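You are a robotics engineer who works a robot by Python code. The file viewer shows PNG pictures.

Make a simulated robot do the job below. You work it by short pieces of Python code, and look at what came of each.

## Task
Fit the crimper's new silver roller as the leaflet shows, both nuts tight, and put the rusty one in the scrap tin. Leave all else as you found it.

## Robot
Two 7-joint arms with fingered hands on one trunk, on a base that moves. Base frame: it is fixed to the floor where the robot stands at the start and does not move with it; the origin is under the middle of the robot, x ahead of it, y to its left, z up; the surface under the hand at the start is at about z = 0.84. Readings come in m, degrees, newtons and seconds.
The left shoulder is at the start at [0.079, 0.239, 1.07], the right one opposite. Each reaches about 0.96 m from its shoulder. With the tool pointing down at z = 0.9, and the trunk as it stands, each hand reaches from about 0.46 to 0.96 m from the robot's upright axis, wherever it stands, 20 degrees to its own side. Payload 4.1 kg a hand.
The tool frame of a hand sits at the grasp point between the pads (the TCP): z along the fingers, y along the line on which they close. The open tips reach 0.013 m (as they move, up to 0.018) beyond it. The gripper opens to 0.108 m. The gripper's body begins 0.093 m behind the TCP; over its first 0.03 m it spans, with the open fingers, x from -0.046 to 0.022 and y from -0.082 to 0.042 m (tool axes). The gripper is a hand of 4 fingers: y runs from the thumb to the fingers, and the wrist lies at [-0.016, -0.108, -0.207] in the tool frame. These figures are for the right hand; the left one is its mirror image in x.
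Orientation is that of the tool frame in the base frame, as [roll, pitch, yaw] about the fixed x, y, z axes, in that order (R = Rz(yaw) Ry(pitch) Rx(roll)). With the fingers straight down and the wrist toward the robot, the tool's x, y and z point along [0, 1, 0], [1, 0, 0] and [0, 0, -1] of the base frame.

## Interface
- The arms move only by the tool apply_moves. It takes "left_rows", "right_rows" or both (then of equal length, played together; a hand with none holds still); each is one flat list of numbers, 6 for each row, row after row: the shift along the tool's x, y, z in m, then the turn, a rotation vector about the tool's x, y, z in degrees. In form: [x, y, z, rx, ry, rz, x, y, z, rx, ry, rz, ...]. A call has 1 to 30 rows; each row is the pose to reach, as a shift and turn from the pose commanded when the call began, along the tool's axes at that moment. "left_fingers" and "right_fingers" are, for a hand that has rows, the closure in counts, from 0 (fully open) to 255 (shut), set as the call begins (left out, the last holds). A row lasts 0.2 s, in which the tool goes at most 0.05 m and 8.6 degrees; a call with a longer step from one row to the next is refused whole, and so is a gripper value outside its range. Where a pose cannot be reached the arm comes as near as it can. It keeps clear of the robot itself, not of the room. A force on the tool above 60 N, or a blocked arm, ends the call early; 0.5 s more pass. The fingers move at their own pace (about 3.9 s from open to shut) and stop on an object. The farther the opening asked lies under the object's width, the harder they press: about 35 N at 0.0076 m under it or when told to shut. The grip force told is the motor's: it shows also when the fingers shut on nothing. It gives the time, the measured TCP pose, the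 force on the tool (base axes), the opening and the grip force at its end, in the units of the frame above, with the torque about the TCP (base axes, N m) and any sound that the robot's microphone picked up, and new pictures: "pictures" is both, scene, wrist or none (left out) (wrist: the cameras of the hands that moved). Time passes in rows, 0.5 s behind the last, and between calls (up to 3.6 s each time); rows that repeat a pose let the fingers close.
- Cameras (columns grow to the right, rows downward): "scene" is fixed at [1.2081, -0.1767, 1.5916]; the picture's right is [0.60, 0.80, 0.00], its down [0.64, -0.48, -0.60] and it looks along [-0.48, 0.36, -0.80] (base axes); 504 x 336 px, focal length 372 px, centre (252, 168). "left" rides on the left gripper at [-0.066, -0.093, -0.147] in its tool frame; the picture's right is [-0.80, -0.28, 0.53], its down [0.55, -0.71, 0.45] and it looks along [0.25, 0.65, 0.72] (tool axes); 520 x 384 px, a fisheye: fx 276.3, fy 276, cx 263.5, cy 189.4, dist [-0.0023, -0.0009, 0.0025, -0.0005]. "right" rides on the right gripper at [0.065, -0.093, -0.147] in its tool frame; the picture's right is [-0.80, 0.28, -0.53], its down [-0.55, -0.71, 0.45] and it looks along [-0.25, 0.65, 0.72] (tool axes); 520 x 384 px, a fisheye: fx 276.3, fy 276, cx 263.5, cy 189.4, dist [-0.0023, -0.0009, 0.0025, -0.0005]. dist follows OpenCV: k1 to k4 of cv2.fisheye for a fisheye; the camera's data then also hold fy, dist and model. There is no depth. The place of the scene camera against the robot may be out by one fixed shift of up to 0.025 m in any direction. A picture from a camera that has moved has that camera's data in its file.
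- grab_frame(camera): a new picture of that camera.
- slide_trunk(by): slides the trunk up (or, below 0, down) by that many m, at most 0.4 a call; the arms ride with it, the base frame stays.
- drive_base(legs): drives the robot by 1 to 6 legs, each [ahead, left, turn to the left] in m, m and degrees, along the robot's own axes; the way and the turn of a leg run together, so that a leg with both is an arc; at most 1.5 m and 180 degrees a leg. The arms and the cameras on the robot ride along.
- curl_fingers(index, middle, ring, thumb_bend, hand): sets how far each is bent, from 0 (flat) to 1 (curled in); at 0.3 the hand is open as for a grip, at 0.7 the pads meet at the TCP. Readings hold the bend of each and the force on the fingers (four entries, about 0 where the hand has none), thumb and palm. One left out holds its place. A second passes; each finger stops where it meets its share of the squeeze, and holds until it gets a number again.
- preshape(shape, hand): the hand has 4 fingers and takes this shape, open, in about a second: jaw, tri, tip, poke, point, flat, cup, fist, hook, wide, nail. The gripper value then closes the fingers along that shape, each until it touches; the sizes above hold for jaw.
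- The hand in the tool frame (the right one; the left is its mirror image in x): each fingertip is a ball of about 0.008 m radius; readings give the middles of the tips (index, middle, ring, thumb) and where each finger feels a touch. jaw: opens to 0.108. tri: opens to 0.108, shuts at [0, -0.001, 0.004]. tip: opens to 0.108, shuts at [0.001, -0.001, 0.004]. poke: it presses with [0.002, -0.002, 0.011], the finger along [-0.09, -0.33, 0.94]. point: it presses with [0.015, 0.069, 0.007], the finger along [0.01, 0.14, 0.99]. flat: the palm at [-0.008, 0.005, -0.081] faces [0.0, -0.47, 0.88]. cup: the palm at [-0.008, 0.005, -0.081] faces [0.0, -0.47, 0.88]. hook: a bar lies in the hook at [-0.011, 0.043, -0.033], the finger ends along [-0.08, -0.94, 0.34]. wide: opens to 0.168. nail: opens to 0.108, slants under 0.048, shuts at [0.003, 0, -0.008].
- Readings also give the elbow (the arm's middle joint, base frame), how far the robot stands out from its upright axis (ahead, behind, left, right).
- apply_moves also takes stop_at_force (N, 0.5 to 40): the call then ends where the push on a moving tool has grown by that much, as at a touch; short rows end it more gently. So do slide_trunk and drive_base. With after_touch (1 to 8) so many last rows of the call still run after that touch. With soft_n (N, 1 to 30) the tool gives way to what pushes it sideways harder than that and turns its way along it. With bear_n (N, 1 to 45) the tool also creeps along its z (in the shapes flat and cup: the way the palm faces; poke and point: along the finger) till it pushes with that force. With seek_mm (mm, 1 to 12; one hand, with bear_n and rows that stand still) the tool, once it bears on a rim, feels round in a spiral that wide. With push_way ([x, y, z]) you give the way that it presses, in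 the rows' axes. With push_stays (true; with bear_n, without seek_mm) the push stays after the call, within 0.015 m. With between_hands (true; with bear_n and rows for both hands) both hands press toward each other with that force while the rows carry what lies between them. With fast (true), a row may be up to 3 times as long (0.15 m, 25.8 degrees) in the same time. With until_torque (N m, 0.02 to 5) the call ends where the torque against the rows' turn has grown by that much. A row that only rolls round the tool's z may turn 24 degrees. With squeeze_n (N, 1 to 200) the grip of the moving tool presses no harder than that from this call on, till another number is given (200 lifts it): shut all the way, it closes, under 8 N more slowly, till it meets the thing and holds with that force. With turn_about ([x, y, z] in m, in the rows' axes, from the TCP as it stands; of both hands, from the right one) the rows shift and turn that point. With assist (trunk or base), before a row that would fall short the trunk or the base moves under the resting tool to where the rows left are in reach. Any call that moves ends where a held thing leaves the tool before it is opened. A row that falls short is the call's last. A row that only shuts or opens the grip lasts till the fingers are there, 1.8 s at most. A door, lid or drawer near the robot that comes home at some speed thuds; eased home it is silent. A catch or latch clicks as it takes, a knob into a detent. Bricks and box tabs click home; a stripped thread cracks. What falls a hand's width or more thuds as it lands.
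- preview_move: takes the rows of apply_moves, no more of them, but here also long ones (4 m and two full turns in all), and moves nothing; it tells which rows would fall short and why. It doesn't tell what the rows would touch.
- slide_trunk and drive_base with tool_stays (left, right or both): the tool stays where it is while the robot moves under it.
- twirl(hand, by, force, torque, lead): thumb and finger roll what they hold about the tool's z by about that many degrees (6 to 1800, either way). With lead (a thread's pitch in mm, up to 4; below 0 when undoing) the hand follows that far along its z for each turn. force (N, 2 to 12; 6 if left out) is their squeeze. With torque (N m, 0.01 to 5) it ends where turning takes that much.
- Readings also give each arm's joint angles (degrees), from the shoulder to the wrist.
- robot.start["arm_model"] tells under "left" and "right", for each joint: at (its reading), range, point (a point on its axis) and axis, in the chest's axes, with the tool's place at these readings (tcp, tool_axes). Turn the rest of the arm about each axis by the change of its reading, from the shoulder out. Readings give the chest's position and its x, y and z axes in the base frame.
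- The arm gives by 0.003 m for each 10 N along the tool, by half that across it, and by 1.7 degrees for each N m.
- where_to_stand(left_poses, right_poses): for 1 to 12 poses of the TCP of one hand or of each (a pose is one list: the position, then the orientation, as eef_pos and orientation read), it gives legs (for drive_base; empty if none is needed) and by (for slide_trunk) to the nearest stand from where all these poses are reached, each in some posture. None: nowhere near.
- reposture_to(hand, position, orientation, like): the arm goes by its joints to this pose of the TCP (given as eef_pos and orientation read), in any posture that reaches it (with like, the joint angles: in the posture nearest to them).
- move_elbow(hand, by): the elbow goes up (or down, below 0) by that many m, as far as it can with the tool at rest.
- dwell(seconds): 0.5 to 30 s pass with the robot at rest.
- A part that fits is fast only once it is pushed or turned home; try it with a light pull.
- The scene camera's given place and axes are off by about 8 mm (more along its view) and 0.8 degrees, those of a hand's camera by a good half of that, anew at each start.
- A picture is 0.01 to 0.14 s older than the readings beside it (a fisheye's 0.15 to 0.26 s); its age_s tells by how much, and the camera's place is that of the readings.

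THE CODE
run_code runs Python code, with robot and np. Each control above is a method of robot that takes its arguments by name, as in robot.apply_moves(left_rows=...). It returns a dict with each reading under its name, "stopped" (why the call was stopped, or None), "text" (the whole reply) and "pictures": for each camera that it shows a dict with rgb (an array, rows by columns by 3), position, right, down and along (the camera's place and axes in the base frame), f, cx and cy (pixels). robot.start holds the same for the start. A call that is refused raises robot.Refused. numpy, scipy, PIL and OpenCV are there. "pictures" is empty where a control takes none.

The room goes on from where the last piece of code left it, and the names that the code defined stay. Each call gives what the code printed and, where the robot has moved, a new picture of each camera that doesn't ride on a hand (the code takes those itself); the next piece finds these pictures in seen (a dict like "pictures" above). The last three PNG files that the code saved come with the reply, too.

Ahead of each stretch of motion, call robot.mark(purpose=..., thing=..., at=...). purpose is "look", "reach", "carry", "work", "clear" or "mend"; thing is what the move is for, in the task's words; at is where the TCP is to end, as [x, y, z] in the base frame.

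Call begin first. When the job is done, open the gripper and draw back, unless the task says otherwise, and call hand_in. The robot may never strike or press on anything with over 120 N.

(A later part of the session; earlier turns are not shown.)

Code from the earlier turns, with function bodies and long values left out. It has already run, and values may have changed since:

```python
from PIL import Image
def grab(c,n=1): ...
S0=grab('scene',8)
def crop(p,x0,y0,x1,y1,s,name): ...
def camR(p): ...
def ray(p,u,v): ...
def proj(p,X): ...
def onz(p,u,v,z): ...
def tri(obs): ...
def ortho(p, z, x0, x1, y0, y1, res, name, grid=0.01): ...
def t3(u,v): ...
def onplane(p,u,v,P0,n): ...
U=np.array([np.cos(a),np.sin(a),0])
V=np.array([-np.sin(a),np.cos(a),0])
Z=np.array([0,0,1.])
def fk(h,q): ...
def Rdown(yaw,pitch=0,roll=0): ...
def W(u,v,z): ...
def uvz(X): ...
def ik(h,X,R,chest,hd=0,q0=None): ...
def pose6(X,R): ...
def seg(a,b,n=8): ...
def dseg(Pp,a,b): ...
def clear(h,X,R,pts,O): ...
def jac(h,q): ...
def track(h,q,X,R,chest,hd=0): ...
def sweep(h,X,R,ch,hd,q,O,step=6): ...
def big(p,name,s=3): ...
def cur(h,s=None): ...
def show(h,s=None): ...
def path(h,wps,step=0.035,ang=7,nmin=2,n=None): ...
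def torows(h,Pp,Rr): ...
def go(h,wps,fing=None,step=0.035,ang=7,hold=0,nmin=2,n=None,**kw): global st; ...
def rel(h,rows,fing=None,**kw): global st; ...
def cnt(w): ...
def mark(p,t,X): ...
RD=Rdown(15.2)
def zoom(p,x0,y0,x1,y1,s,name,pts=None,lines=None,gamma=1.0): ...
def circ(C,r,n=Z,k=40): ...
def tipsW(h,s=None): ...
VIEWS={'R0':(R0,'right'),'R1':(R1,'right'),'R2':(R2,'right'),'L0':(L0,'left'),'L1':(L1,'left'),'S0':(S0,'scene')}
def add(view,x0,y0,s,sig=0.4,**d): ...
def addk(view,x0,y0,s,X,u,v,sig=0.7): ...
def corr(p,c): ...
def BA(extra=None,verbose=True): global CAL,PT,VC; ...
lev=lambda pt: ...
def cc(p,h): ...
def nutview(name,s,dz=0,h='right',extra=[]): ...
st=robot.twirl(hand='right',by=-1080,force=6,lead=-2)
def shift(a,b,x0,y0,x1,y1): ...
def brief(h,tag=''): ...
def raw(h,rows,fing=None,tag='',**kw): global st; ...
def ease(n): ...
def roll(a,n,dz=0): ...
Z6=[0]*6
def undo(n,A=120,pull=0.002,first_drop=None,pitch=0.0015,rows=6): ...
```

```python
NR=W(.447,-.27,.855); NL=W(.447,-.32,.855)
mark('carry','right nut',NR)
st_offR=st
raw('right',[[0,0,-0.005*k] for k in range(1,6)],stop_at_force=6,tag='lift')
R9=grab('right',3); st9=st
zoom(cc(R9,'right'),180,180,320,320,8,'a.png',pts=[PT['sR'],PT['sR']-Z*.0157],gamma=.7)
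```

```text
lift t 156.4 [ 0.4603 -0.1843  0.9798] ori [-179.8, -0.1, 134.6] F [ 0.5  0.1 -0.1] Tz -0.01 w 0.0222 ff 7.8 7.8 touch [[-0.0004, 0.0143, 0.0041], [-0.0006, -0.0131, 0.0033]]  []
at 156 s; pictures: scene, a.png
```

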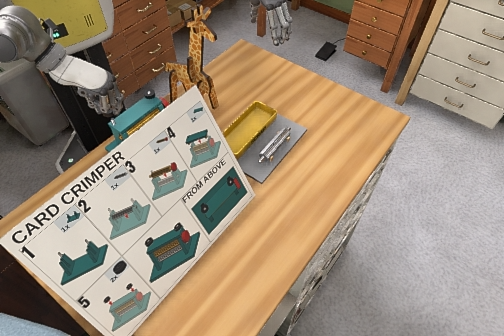

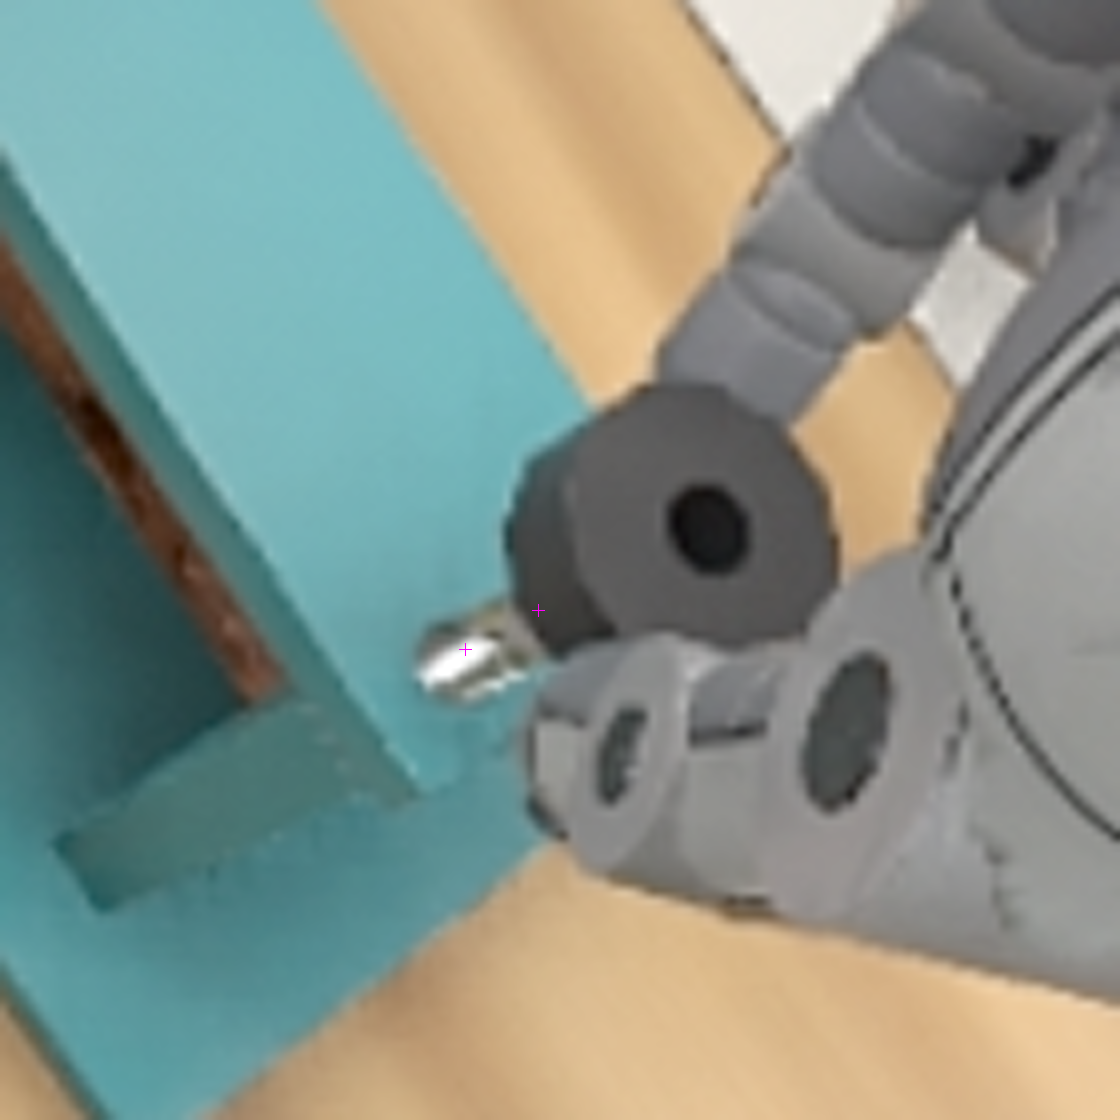

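```python
go('right',[(W(.449,-.255,.965),Rdown(30)),(W(.447,-.27,.91),Rdown(18)),(W(.447,-.27,.864),RD)])
raw('right',[[0,0,0.002*k] for k in range(1,9)],stop_at_force=3,tag='down')
R10=grab('right',3); st10=st
zoom(cc(R10,'right'),180,180,320,320,8,'a.png',gamma=.7); big(R10,'b.png')
```

```text
t 158.1 right uvz [ 0.4476 -0.2703  0.8632] ori [180.0, -0.1, 105.2] F [0.6 0.6 0.2] T [0.01, -0.02, 0.02] w 0.0232 gf 7.8 ff [7.4, 0.0, 0.1, 0.1, 7.4, 0.1] stopped None
   tips [[0.0001, 0.0181, 0.0046], [-0.0083, -0.0016, -0.0643], [-0.0265, -0.0045, -0.0712], [-0.0003, -0.0199, 0.0036]] q [102.5, 65.9, -100.9, 120.2, -116.1, 51.2, -106.0] elbow [ 0.18 -0.54  1.22] chest [-0.0457, 0.0007, 1.0679]
   * right_touch : [[-0.0001, 0.0127, 0.0035], None, None, [-0.0018, -0.0136, 0.0028]]
   * right joints allow a turn about the tool's z of : [320.0, -20.0]
down t 160.1 [ 0.4476 -0.2705  0.8532] ori [180.0, 0.0, 105.2] F [-0.2  0.3  0.9] Tz -0.03 w 0.024 ff 7.7 7.5 touch [[0.0005, 0.0124, 0.004], [-0.0008, -0.0145, 0.003]] stopped in row 8 (right hand): the force on the tool changed by as much as was asked; the commanded pose now lies on the row's line, as far along as the tool got []
at 160 s; pictures: scene, a.png, b.png
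```

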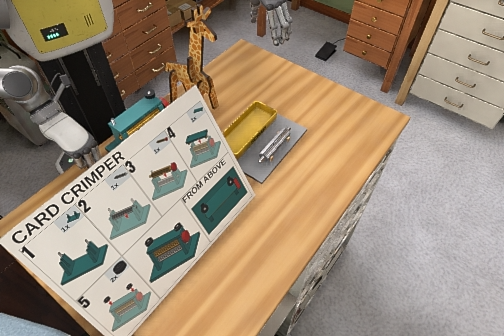

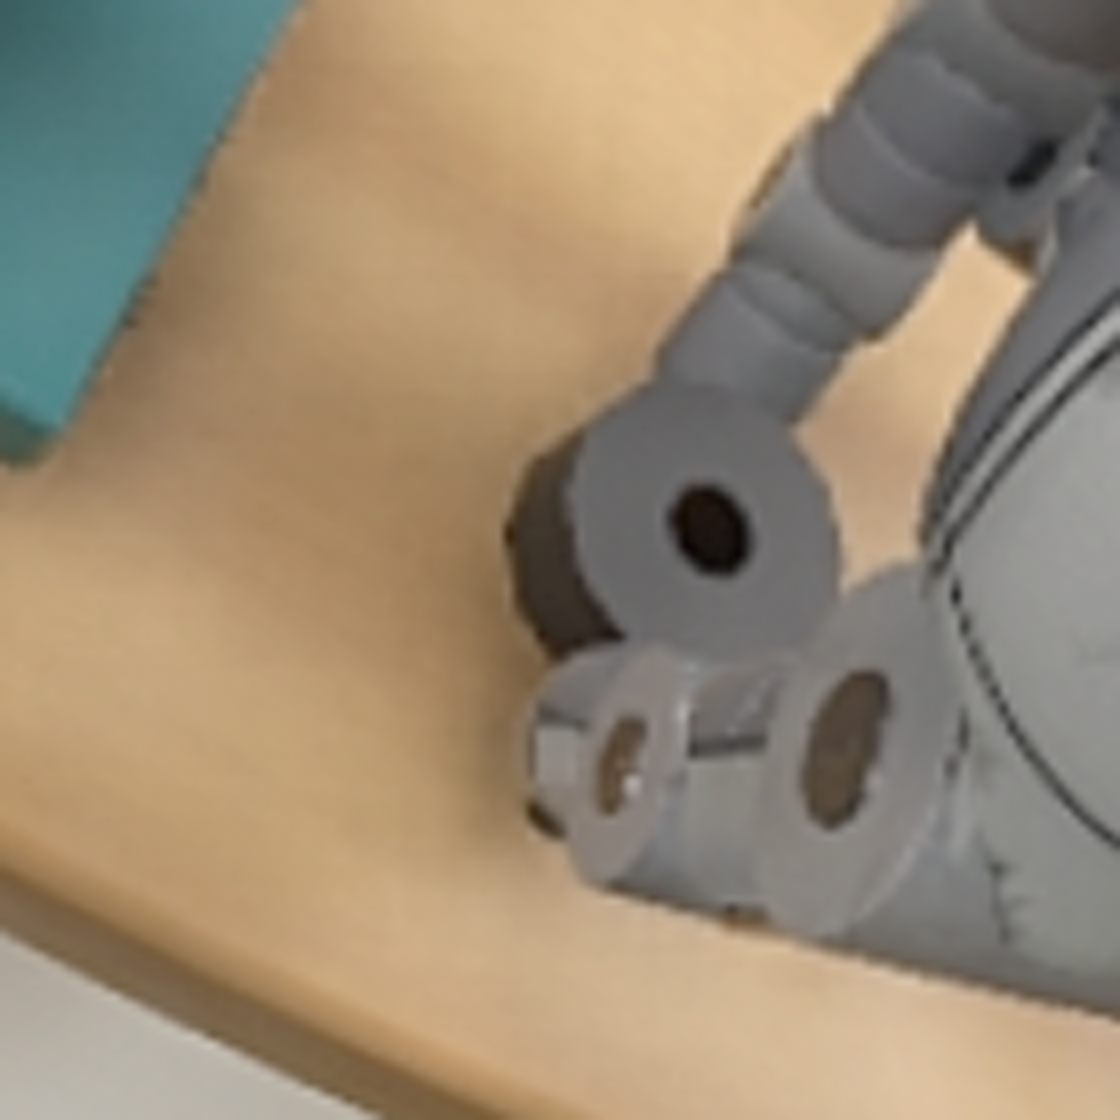

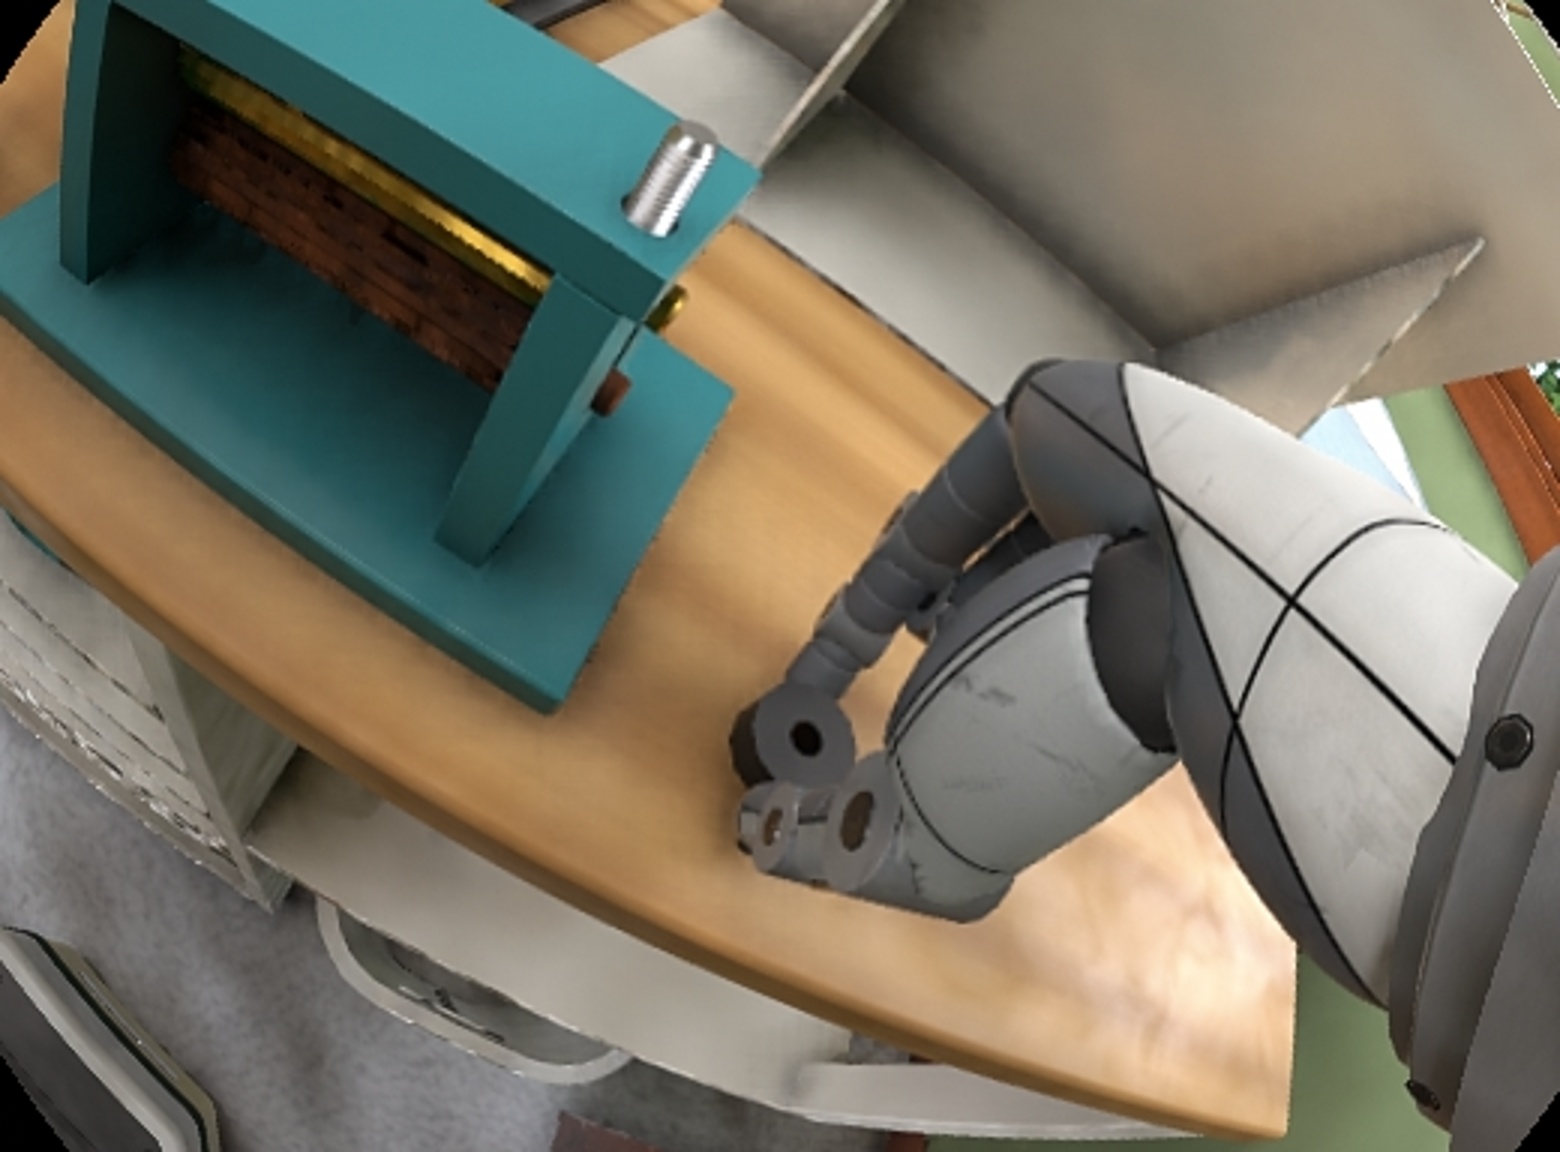

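```python
zoom(R10,170,25,270,145,10,'a.png',gamma=.7)
zoom(R10,130,140,230,250,10,'b.png',gamma=.7)
zoom(R10,0,0,200,150,7,'c.png',gamma=.5)
```

```text
at 160 s; pictures: a.png, b.png, c.png
```

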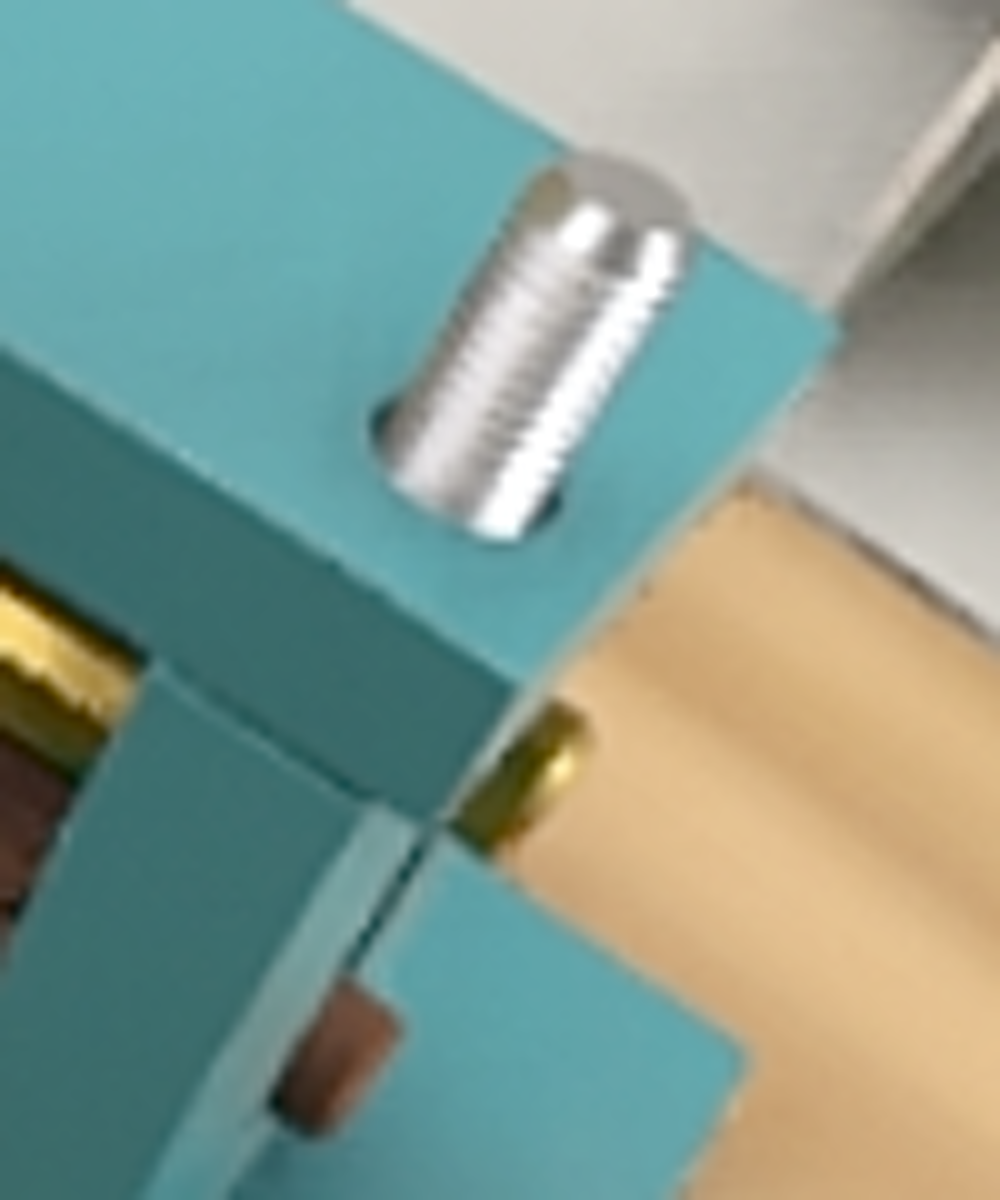

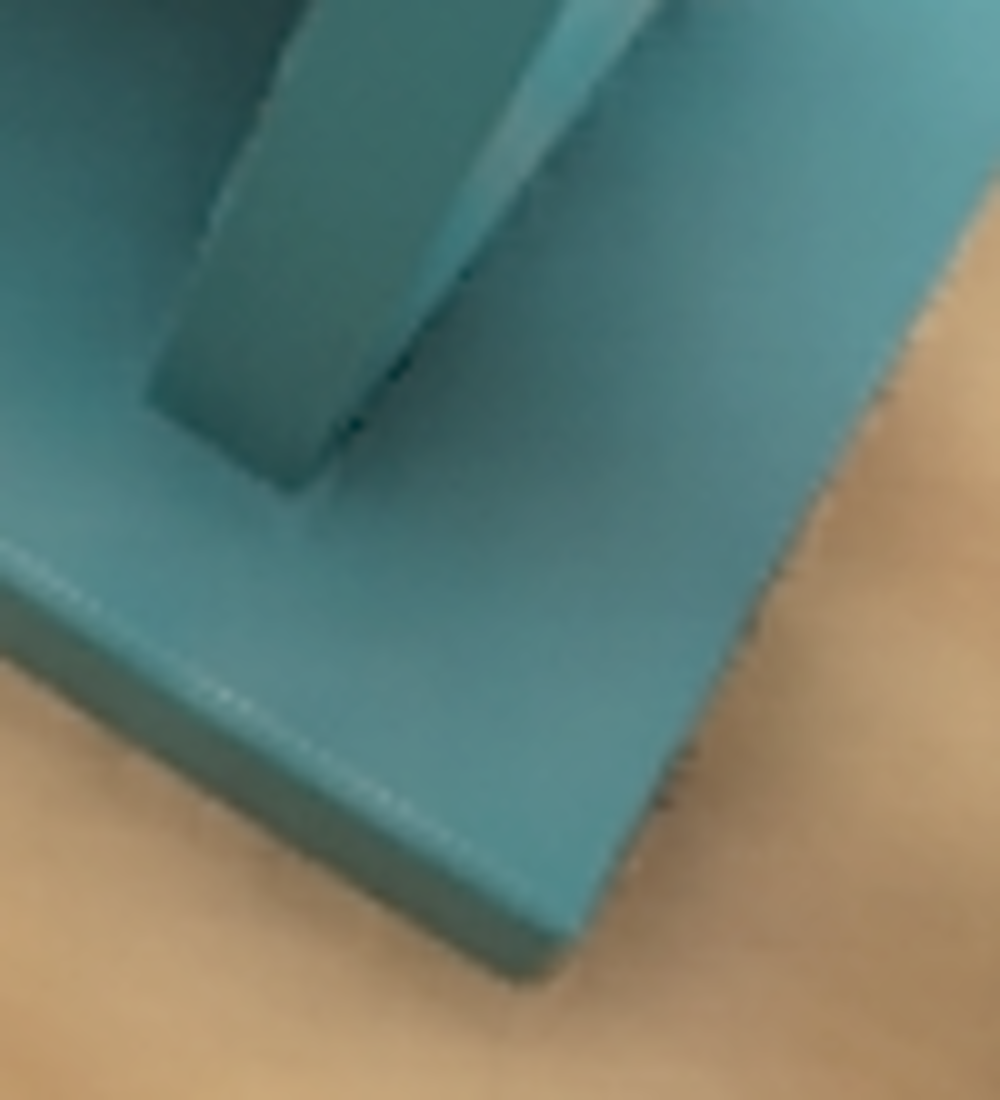

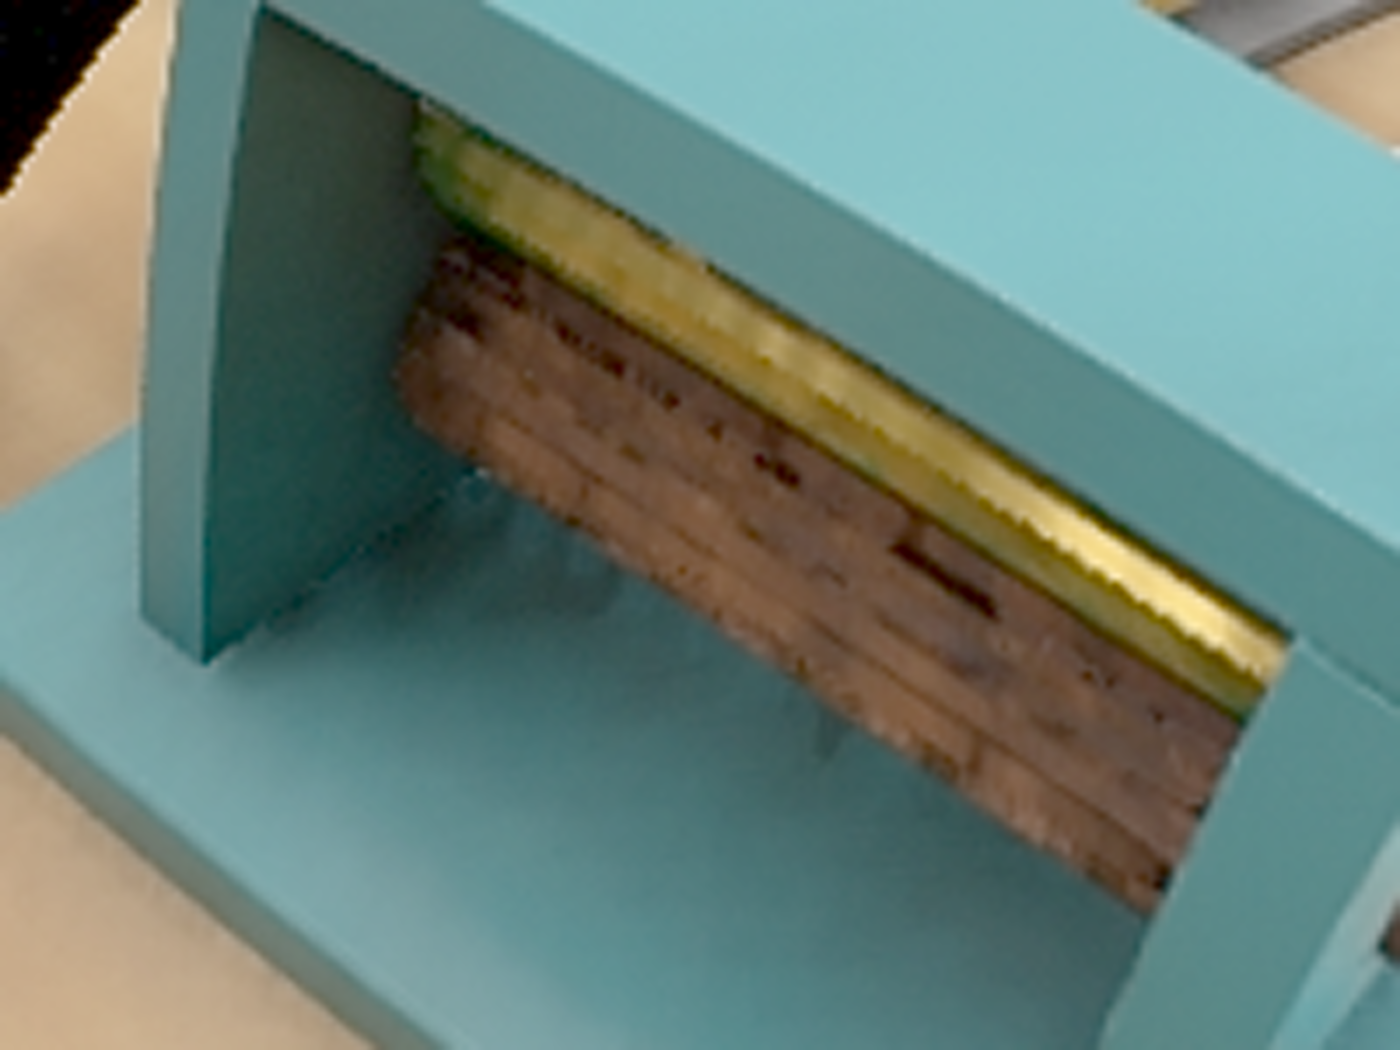

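```python
VIEWS['R10']=(R10,'right'); VIEWS['R9']=(R9,'right')
add('R10',170,25,10,0.6,sR=(626,191),brR=(845,328),B=(752,1057),brN=(522,688))
add('R10',130,140,10,0.6,pR=(295,495),C=(572,940),pRi=(141,398)); add('R10',0,0,7,0.6,pL=(206,665))
add('R9',180,180,8,0.5,pR=(103,912),pRi=(52,842),brN=(418,795))
add('R2',180,190,9,0.5,pRi=(76,903))
add('R10',0,0,3,1.5,TC=(1288,1131))
BA(lev)
c=VC['R10']
def zp(x0,y0,s,u,v): return x0+(u+.5)/s-.5,y0+(v+.5)/s-.5
ur=(PT['sR']@U)+0.020
print('rusty axle end',uvz(onplane(c,*zp(170,25,10,365,1080),ur*U,U)),'brass',uvz(onplane(c,*zp(170,25,10,545,790),ur*U,U)))
print('bar bottom',uvz(onplane(c,*zp(170,25,10,432,828),PT['brN'],U)),'base bottom',uvz(onplane(c,*zp(130,140,10,528,992),PT['C'],U)))
print('post top',uvz(onplane(c,*zp(170,25,10,365,808),PT['pR'],V)),uvz(onplane(c,*zp(170,25,10,155,662),PT['pRi'],V)))
for n,view,(u,v) in [('neck back',VC['R2'],(145,92)),('neck back up',VC['R2'],(165,0)),('back',VC['R2'],(0,232)),('neckfront',VC['R1'],(62,200)),('neckfront',VC['R1'],(72,70)),('chin',VC['R1'],(140,15))]:
    print(n,uvz(onplane(view,*t3(u,v),0.038*V,V)))
for n,(u,v) in dict(horn=(603,15),nose=(648,118),tail=(495,200),neckback=(570,100),neckback2=(567,165)).items():
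    print(n,uvz(onplane(VC['S0'],*t3(u,v),0.04*V,V)))
```

```text
rms 0.7967719390324615
right [-1.2278 -0.7503 -2.5295] [ 0.1656 -0.3023  0.3391]
left [-0.6005  5.8574  1.3717] [-0.2316 -0.21   -0.2371]
scene [ 1.7627 -4.6323  8.3801] [0.2878 0.0753 0.2691]
A [ 0.535  -0.0301  0.8509] [0.8 0.7 1. ]
B [ 0.5354 -0.2182  0.8509] [0.6 0.5 1. ]
C [ 0.4275 -0.2188  0.8509] [0.5 0.5 1. ]
D [ 0.4262 -0.0312  0.8509] [0.6 0.7 1. ]
G1 [ 0.6428 -0.1784  0.8428] [2.  0.8 3.2]
MFL [0.8053 0.1635 0.845 ] [1.8 1.3 1.5]
MFR [ 0.8139 -0.0534  0.8449] [1.8 1.1 1.5]
MNL [0.6369 0.1577 0.8449] [1.4 1.  1.5]
MNR [ 0.6456 -0.0603  0.8449] [1.2 0.9 1.5]
SC [ 0.631  -0.0954  0.8416] [1.2 0.8 2. ]
TC [ 0.4028 -0.5282  0.8406] [1.4 3.7 2.7]
TL [ 0.6756 -0.0951  1.102 ] [1.9 1.  1.2]
brL [ 0.4926 -0.056   0.9324] [0.6 0.6 0.7]
brN [ 0.4475 -0.1934  0.9333] [1.  0.5 1.2]
brR [ 0.493  -0.193   0.9325] [0.5 0.4 0.7]
g1 [0.5437 0.0023 0.8415] [1.3 1.6 2.8]
g2 [0.4422 0.0017 0.8417] [0.9 1.7 3.9]
pL [ 0.4417 -0.0707  0.8519] [0.6 0.6 1.2]
pR [ 0.4414 -0.1899  0.8527] [0.6 0.4 1.3]
pRi [ 0.4415 -0.1787  0.8522] [0.8 0.5 1.7]
rL [0.7726 0.1231 0.8619] [1.8 1.1 1.6]
rR [ 0.7777 -0.0162  0.8617] [1.7 1.1 1.6]
sL [ 0.4599 -0.0648  0.9482] [0.6 0.6 0.7]
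sR [ 0.4604 -0.1844  0.9483] [0.4 0.4 0.7]
  big R5 [ 0.5057 -0.1046  0.9446] [-1.6858 -0.3824]
rusty axle end [ 0.4804 -0.1949  0.877 ] brass [ 0.4804 -0.1945  0.9042]
bar bottom [ 0.4475 -0.1934  0.9244] base bottom [ 0.4275 -0.2189  0.8401]
post top [ 0.4514 -0.1899  0.92  ] [ 0.4486 -0.1787  0.9225]
neck back [0.4933 0.038  0.9936]
neck back up [0.497  0.038  1.0191]
back [0.4457 0.038  0.978 ]
neckfront [0.5562 0.038  1.0579]
neckfront [0.5623 0.038  1.0988]
chin [0.5927 0.038  1.1013]
horn [0.5784 0.04   1.1759]
nose [0.6127 0.04   1.1087]
tail [0.409  0.04   0.9405]
neckback [0.5314 0.04   1.0914]
neckback2 [0.5158 0.04   1.0254]
at 160 s; pictures: none, as the robot has not moved
```

```python
NR=cur('right')[0].copy()
mark('clear','right nut',NR+Z*.05)
raw('right',[Z6],fing=cnt(0.04),tag='open')
R11=grab('right',2)
SL=W(.4607,-.0646,.946)
mark('reach','left nut',SL)
go('right',[(W(.4476,-.27,.90),RD),(W(.45,-.245,.975),Rdown(3)),(W(.457,-.14,.995),Rdown(-20)),(W(.4607,-.0646,.972),Rdown(-35))])
R12=grab('right',3); st12=st
zoom(cc(R11,'right'),180,180,320,320,6,'a.png',gamma=.7)
zoom(cc(R12,'right'),180,180,320,320,7,'b.png',pts=[PT['sL'],PT['brL']],gamma=.7)
zoom(grab('scene'),80,0,260,160,6,'c.png')
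```

```text
open t 161.7 [ 0.4477 -0.2704  0.853 ] ori [180.0, 0.0, 105.2] F [0.2 0.  0.3] Tz -0.01 w 0.0388 ff 0.0 0.1 touch []  []
t 164.4 right uvz [ 0.4608 -0.0641  0.9721] ori [179.8, 0.1, 55.2] F [-0.6 -0.3 -0.2] T [-0.02, -0.01, -0.05] w 0.0389 gf 0.0 ff [0.1, 0.1, 0.1, 0.0, 0.0, 0.1] stopped None
   tips [[0.0006, 0.0284, 0.0044], [-0.0091, -0.005, -0.0508], [-0.0278, -0.0066, -0.0606], [-0.0019, -0.0281, 0.0032]] q [123.6, 26.9, -95.6, 97.2, -87.4, 90.1, -54.8] elbow [ 0.29 -0.29  1.31] chest [-0.0457, 0.0016, 1.0686]
   * right joints allow a turn about the tool's z of : [280.0, -100.0]
at 164 s; pictures: scene, a.png, b.png, c.png
```

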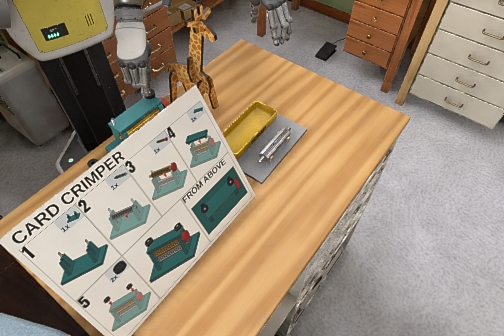

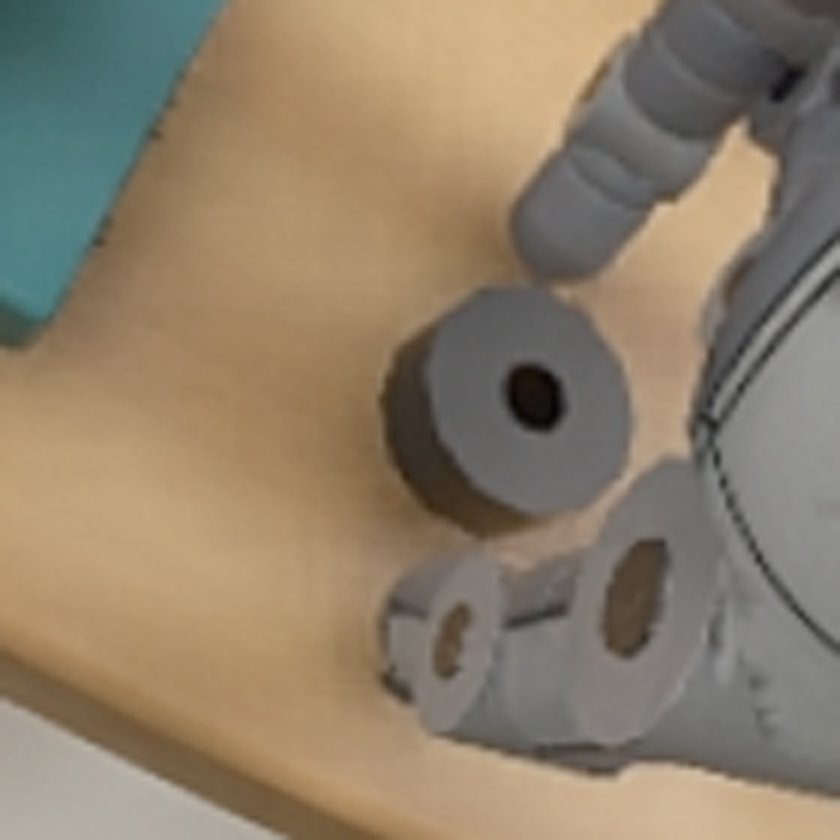

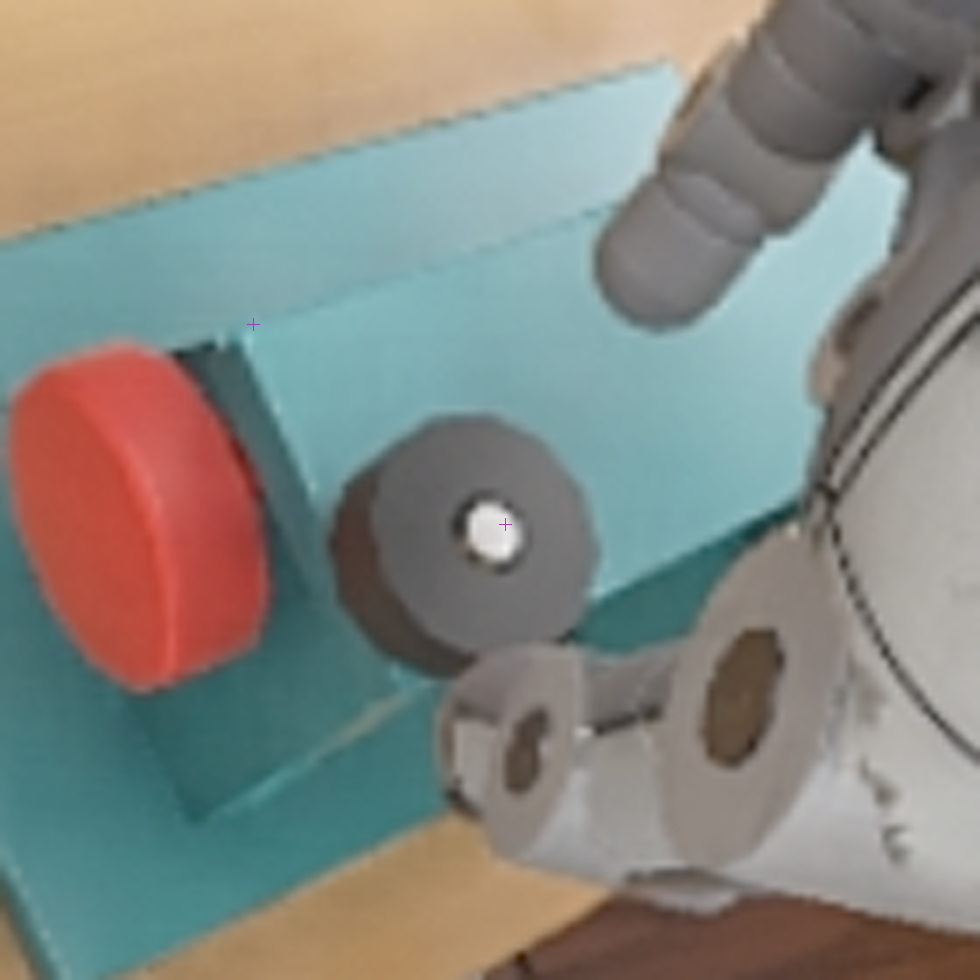

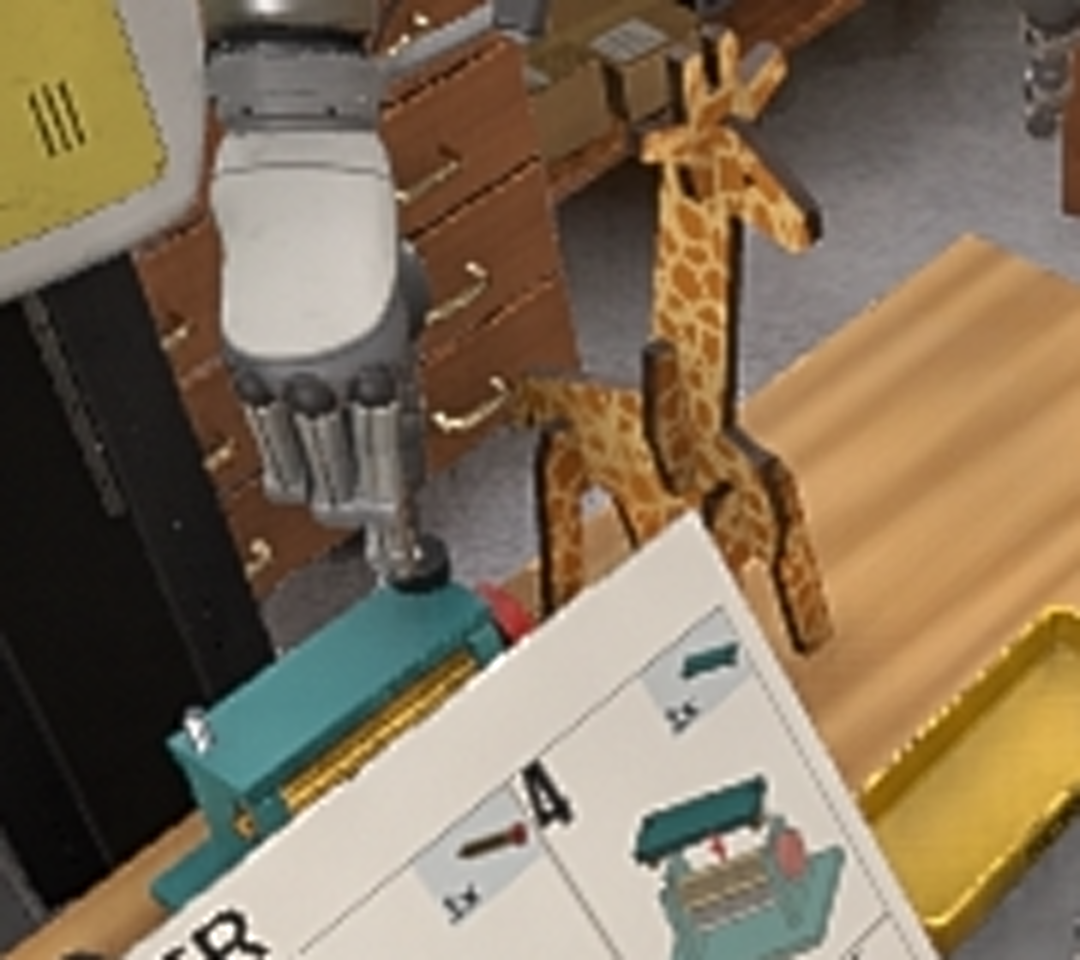

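```python
go('right',[(W(.4604,-.0641,.9460),Rdown(-35))],n=4)
R13=grab('right',2)
mark('work','left nut',SL+Z*.006)
raw('right',[Z6],fing=255,squeeze_n=10,tag='grip')
R14=grab('right',2)
raw('right',roll(-90,7,-0.0004),until_torque=0.45,tag='turn')
R15=grab('right',2)
def side(ps,name,box=(215,195,305,305),s=6,gamma=.7):
    Image.fromarray(np.hstack([zoom(p,*box,s,'tmp_.jpg',gamma=gamma) for p in ps])).save(name)
side([R13,R14,R15],'a.png')
```

```text
t 165.4 right uvz [ 0.4608 -0.0646  0.9461] ori [-179.7, -0.3, 54.7] F [ 0.9 -0.9  0.4] T [-0.01, -0.02, -0.01] w 0.0391 gf 0.1 ff [0.6, 0.1, 0.1, 0.0, 0.0, 0.0] stopped None
   tips [[0.0006, 0.0284, 0.0044], [-0.0091, -0.005, -0.0508], [-0.0278, -0.0066, -0.0606], [-0.0019, -0.0281, 0.0032]] q [121.6, 25.8, -96.5, 98.0, -89.0, 88.7, -52.1] elbow [ 0.3  -0.28  1.3 ] chest [-0.0457, 0.0012, 1.0686]
   * right_touch : [[0.0024, 0.0305, 0.0127], None, None, None]
   * right joints allow a turn about the tool's z of : [320.0, -100.0]
grip t 166.9 [ 0.4605 -0.0643  0.946 ] ori [-179.8, -0.3, 54.8] F [ 0.2 -0.5  0.7] Tz 0.04 w 0.0229 ff 11.5 9.4 touch [[0.0, 0.0158, 0.004], [-0.0002, -0.0132, 0.0028]]  []
turn t 168.8 [ 0.4609 -0.0643  0.9463] ori [179.6, 0.3, 145.3] F [-1.8 -0.  -0.3] Tz -0.04 w 0.0236 ff 8.3 9.8 touch [[0.0006, 0.0135, 0.0036], [-0.0003, -0.0136, 0.0036]]  []
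at 169 s; pictures: scene, a.png
```

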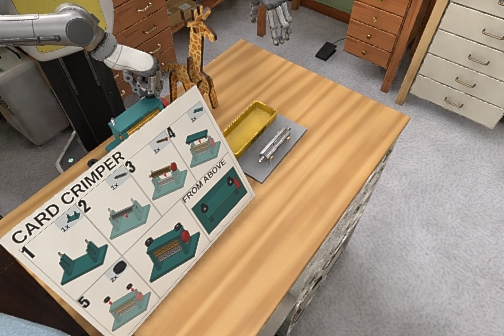

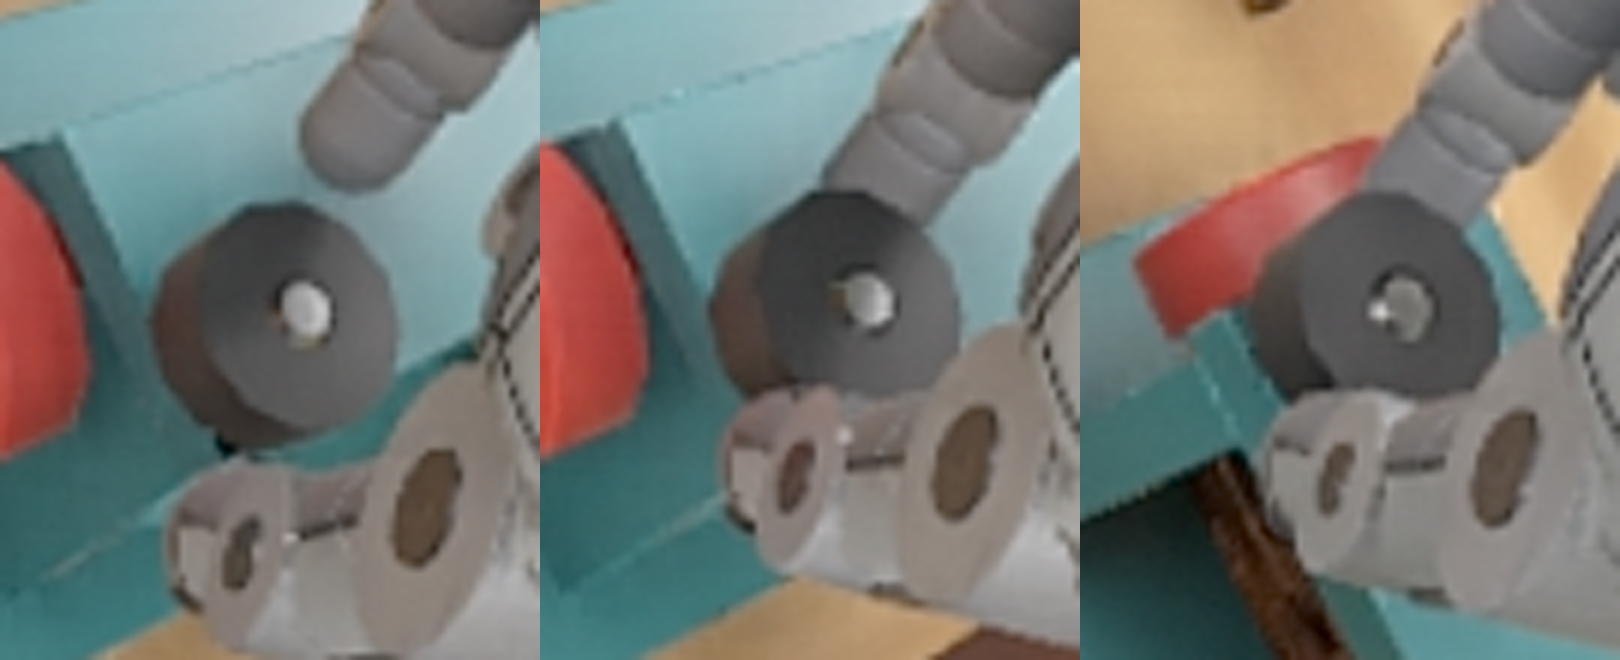

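```python
R16=grab('right',2); print(R15['age_s'],R16['age_s'],R13['age_s'],R15['position'],R16['position'])
print(shift(R15,R16,255,235,280,260))
S2=grab('scene',4); print('baseC',shift(S0,S2,102,138,114,150),'axle',shift(S0,S2,115,130,126,141),'knob',shift(S0,S2,154,99,168,110))
side([R15,R16],'a.png'); big(R16,'b.png')
print(shift(R13,R14,20,60,120,160))
big(R14,'c.png',2)
```

```text
0.223 0.223 0.221 [0.3539 0.0192 1.0921] [0.3539 0.0192 1.0921]
[-0.0024 -0.0048  0.0601]
baseC [-0.0684 -0.0163  0.0752] axle [-0.0078  0.0006  0.003 ] knob [ 0.0144 -0.1561  0.0768]
[-0.2463 -2.4845 -0.0494]
at 169 s; pictures: a.png, b.png, c.png
```

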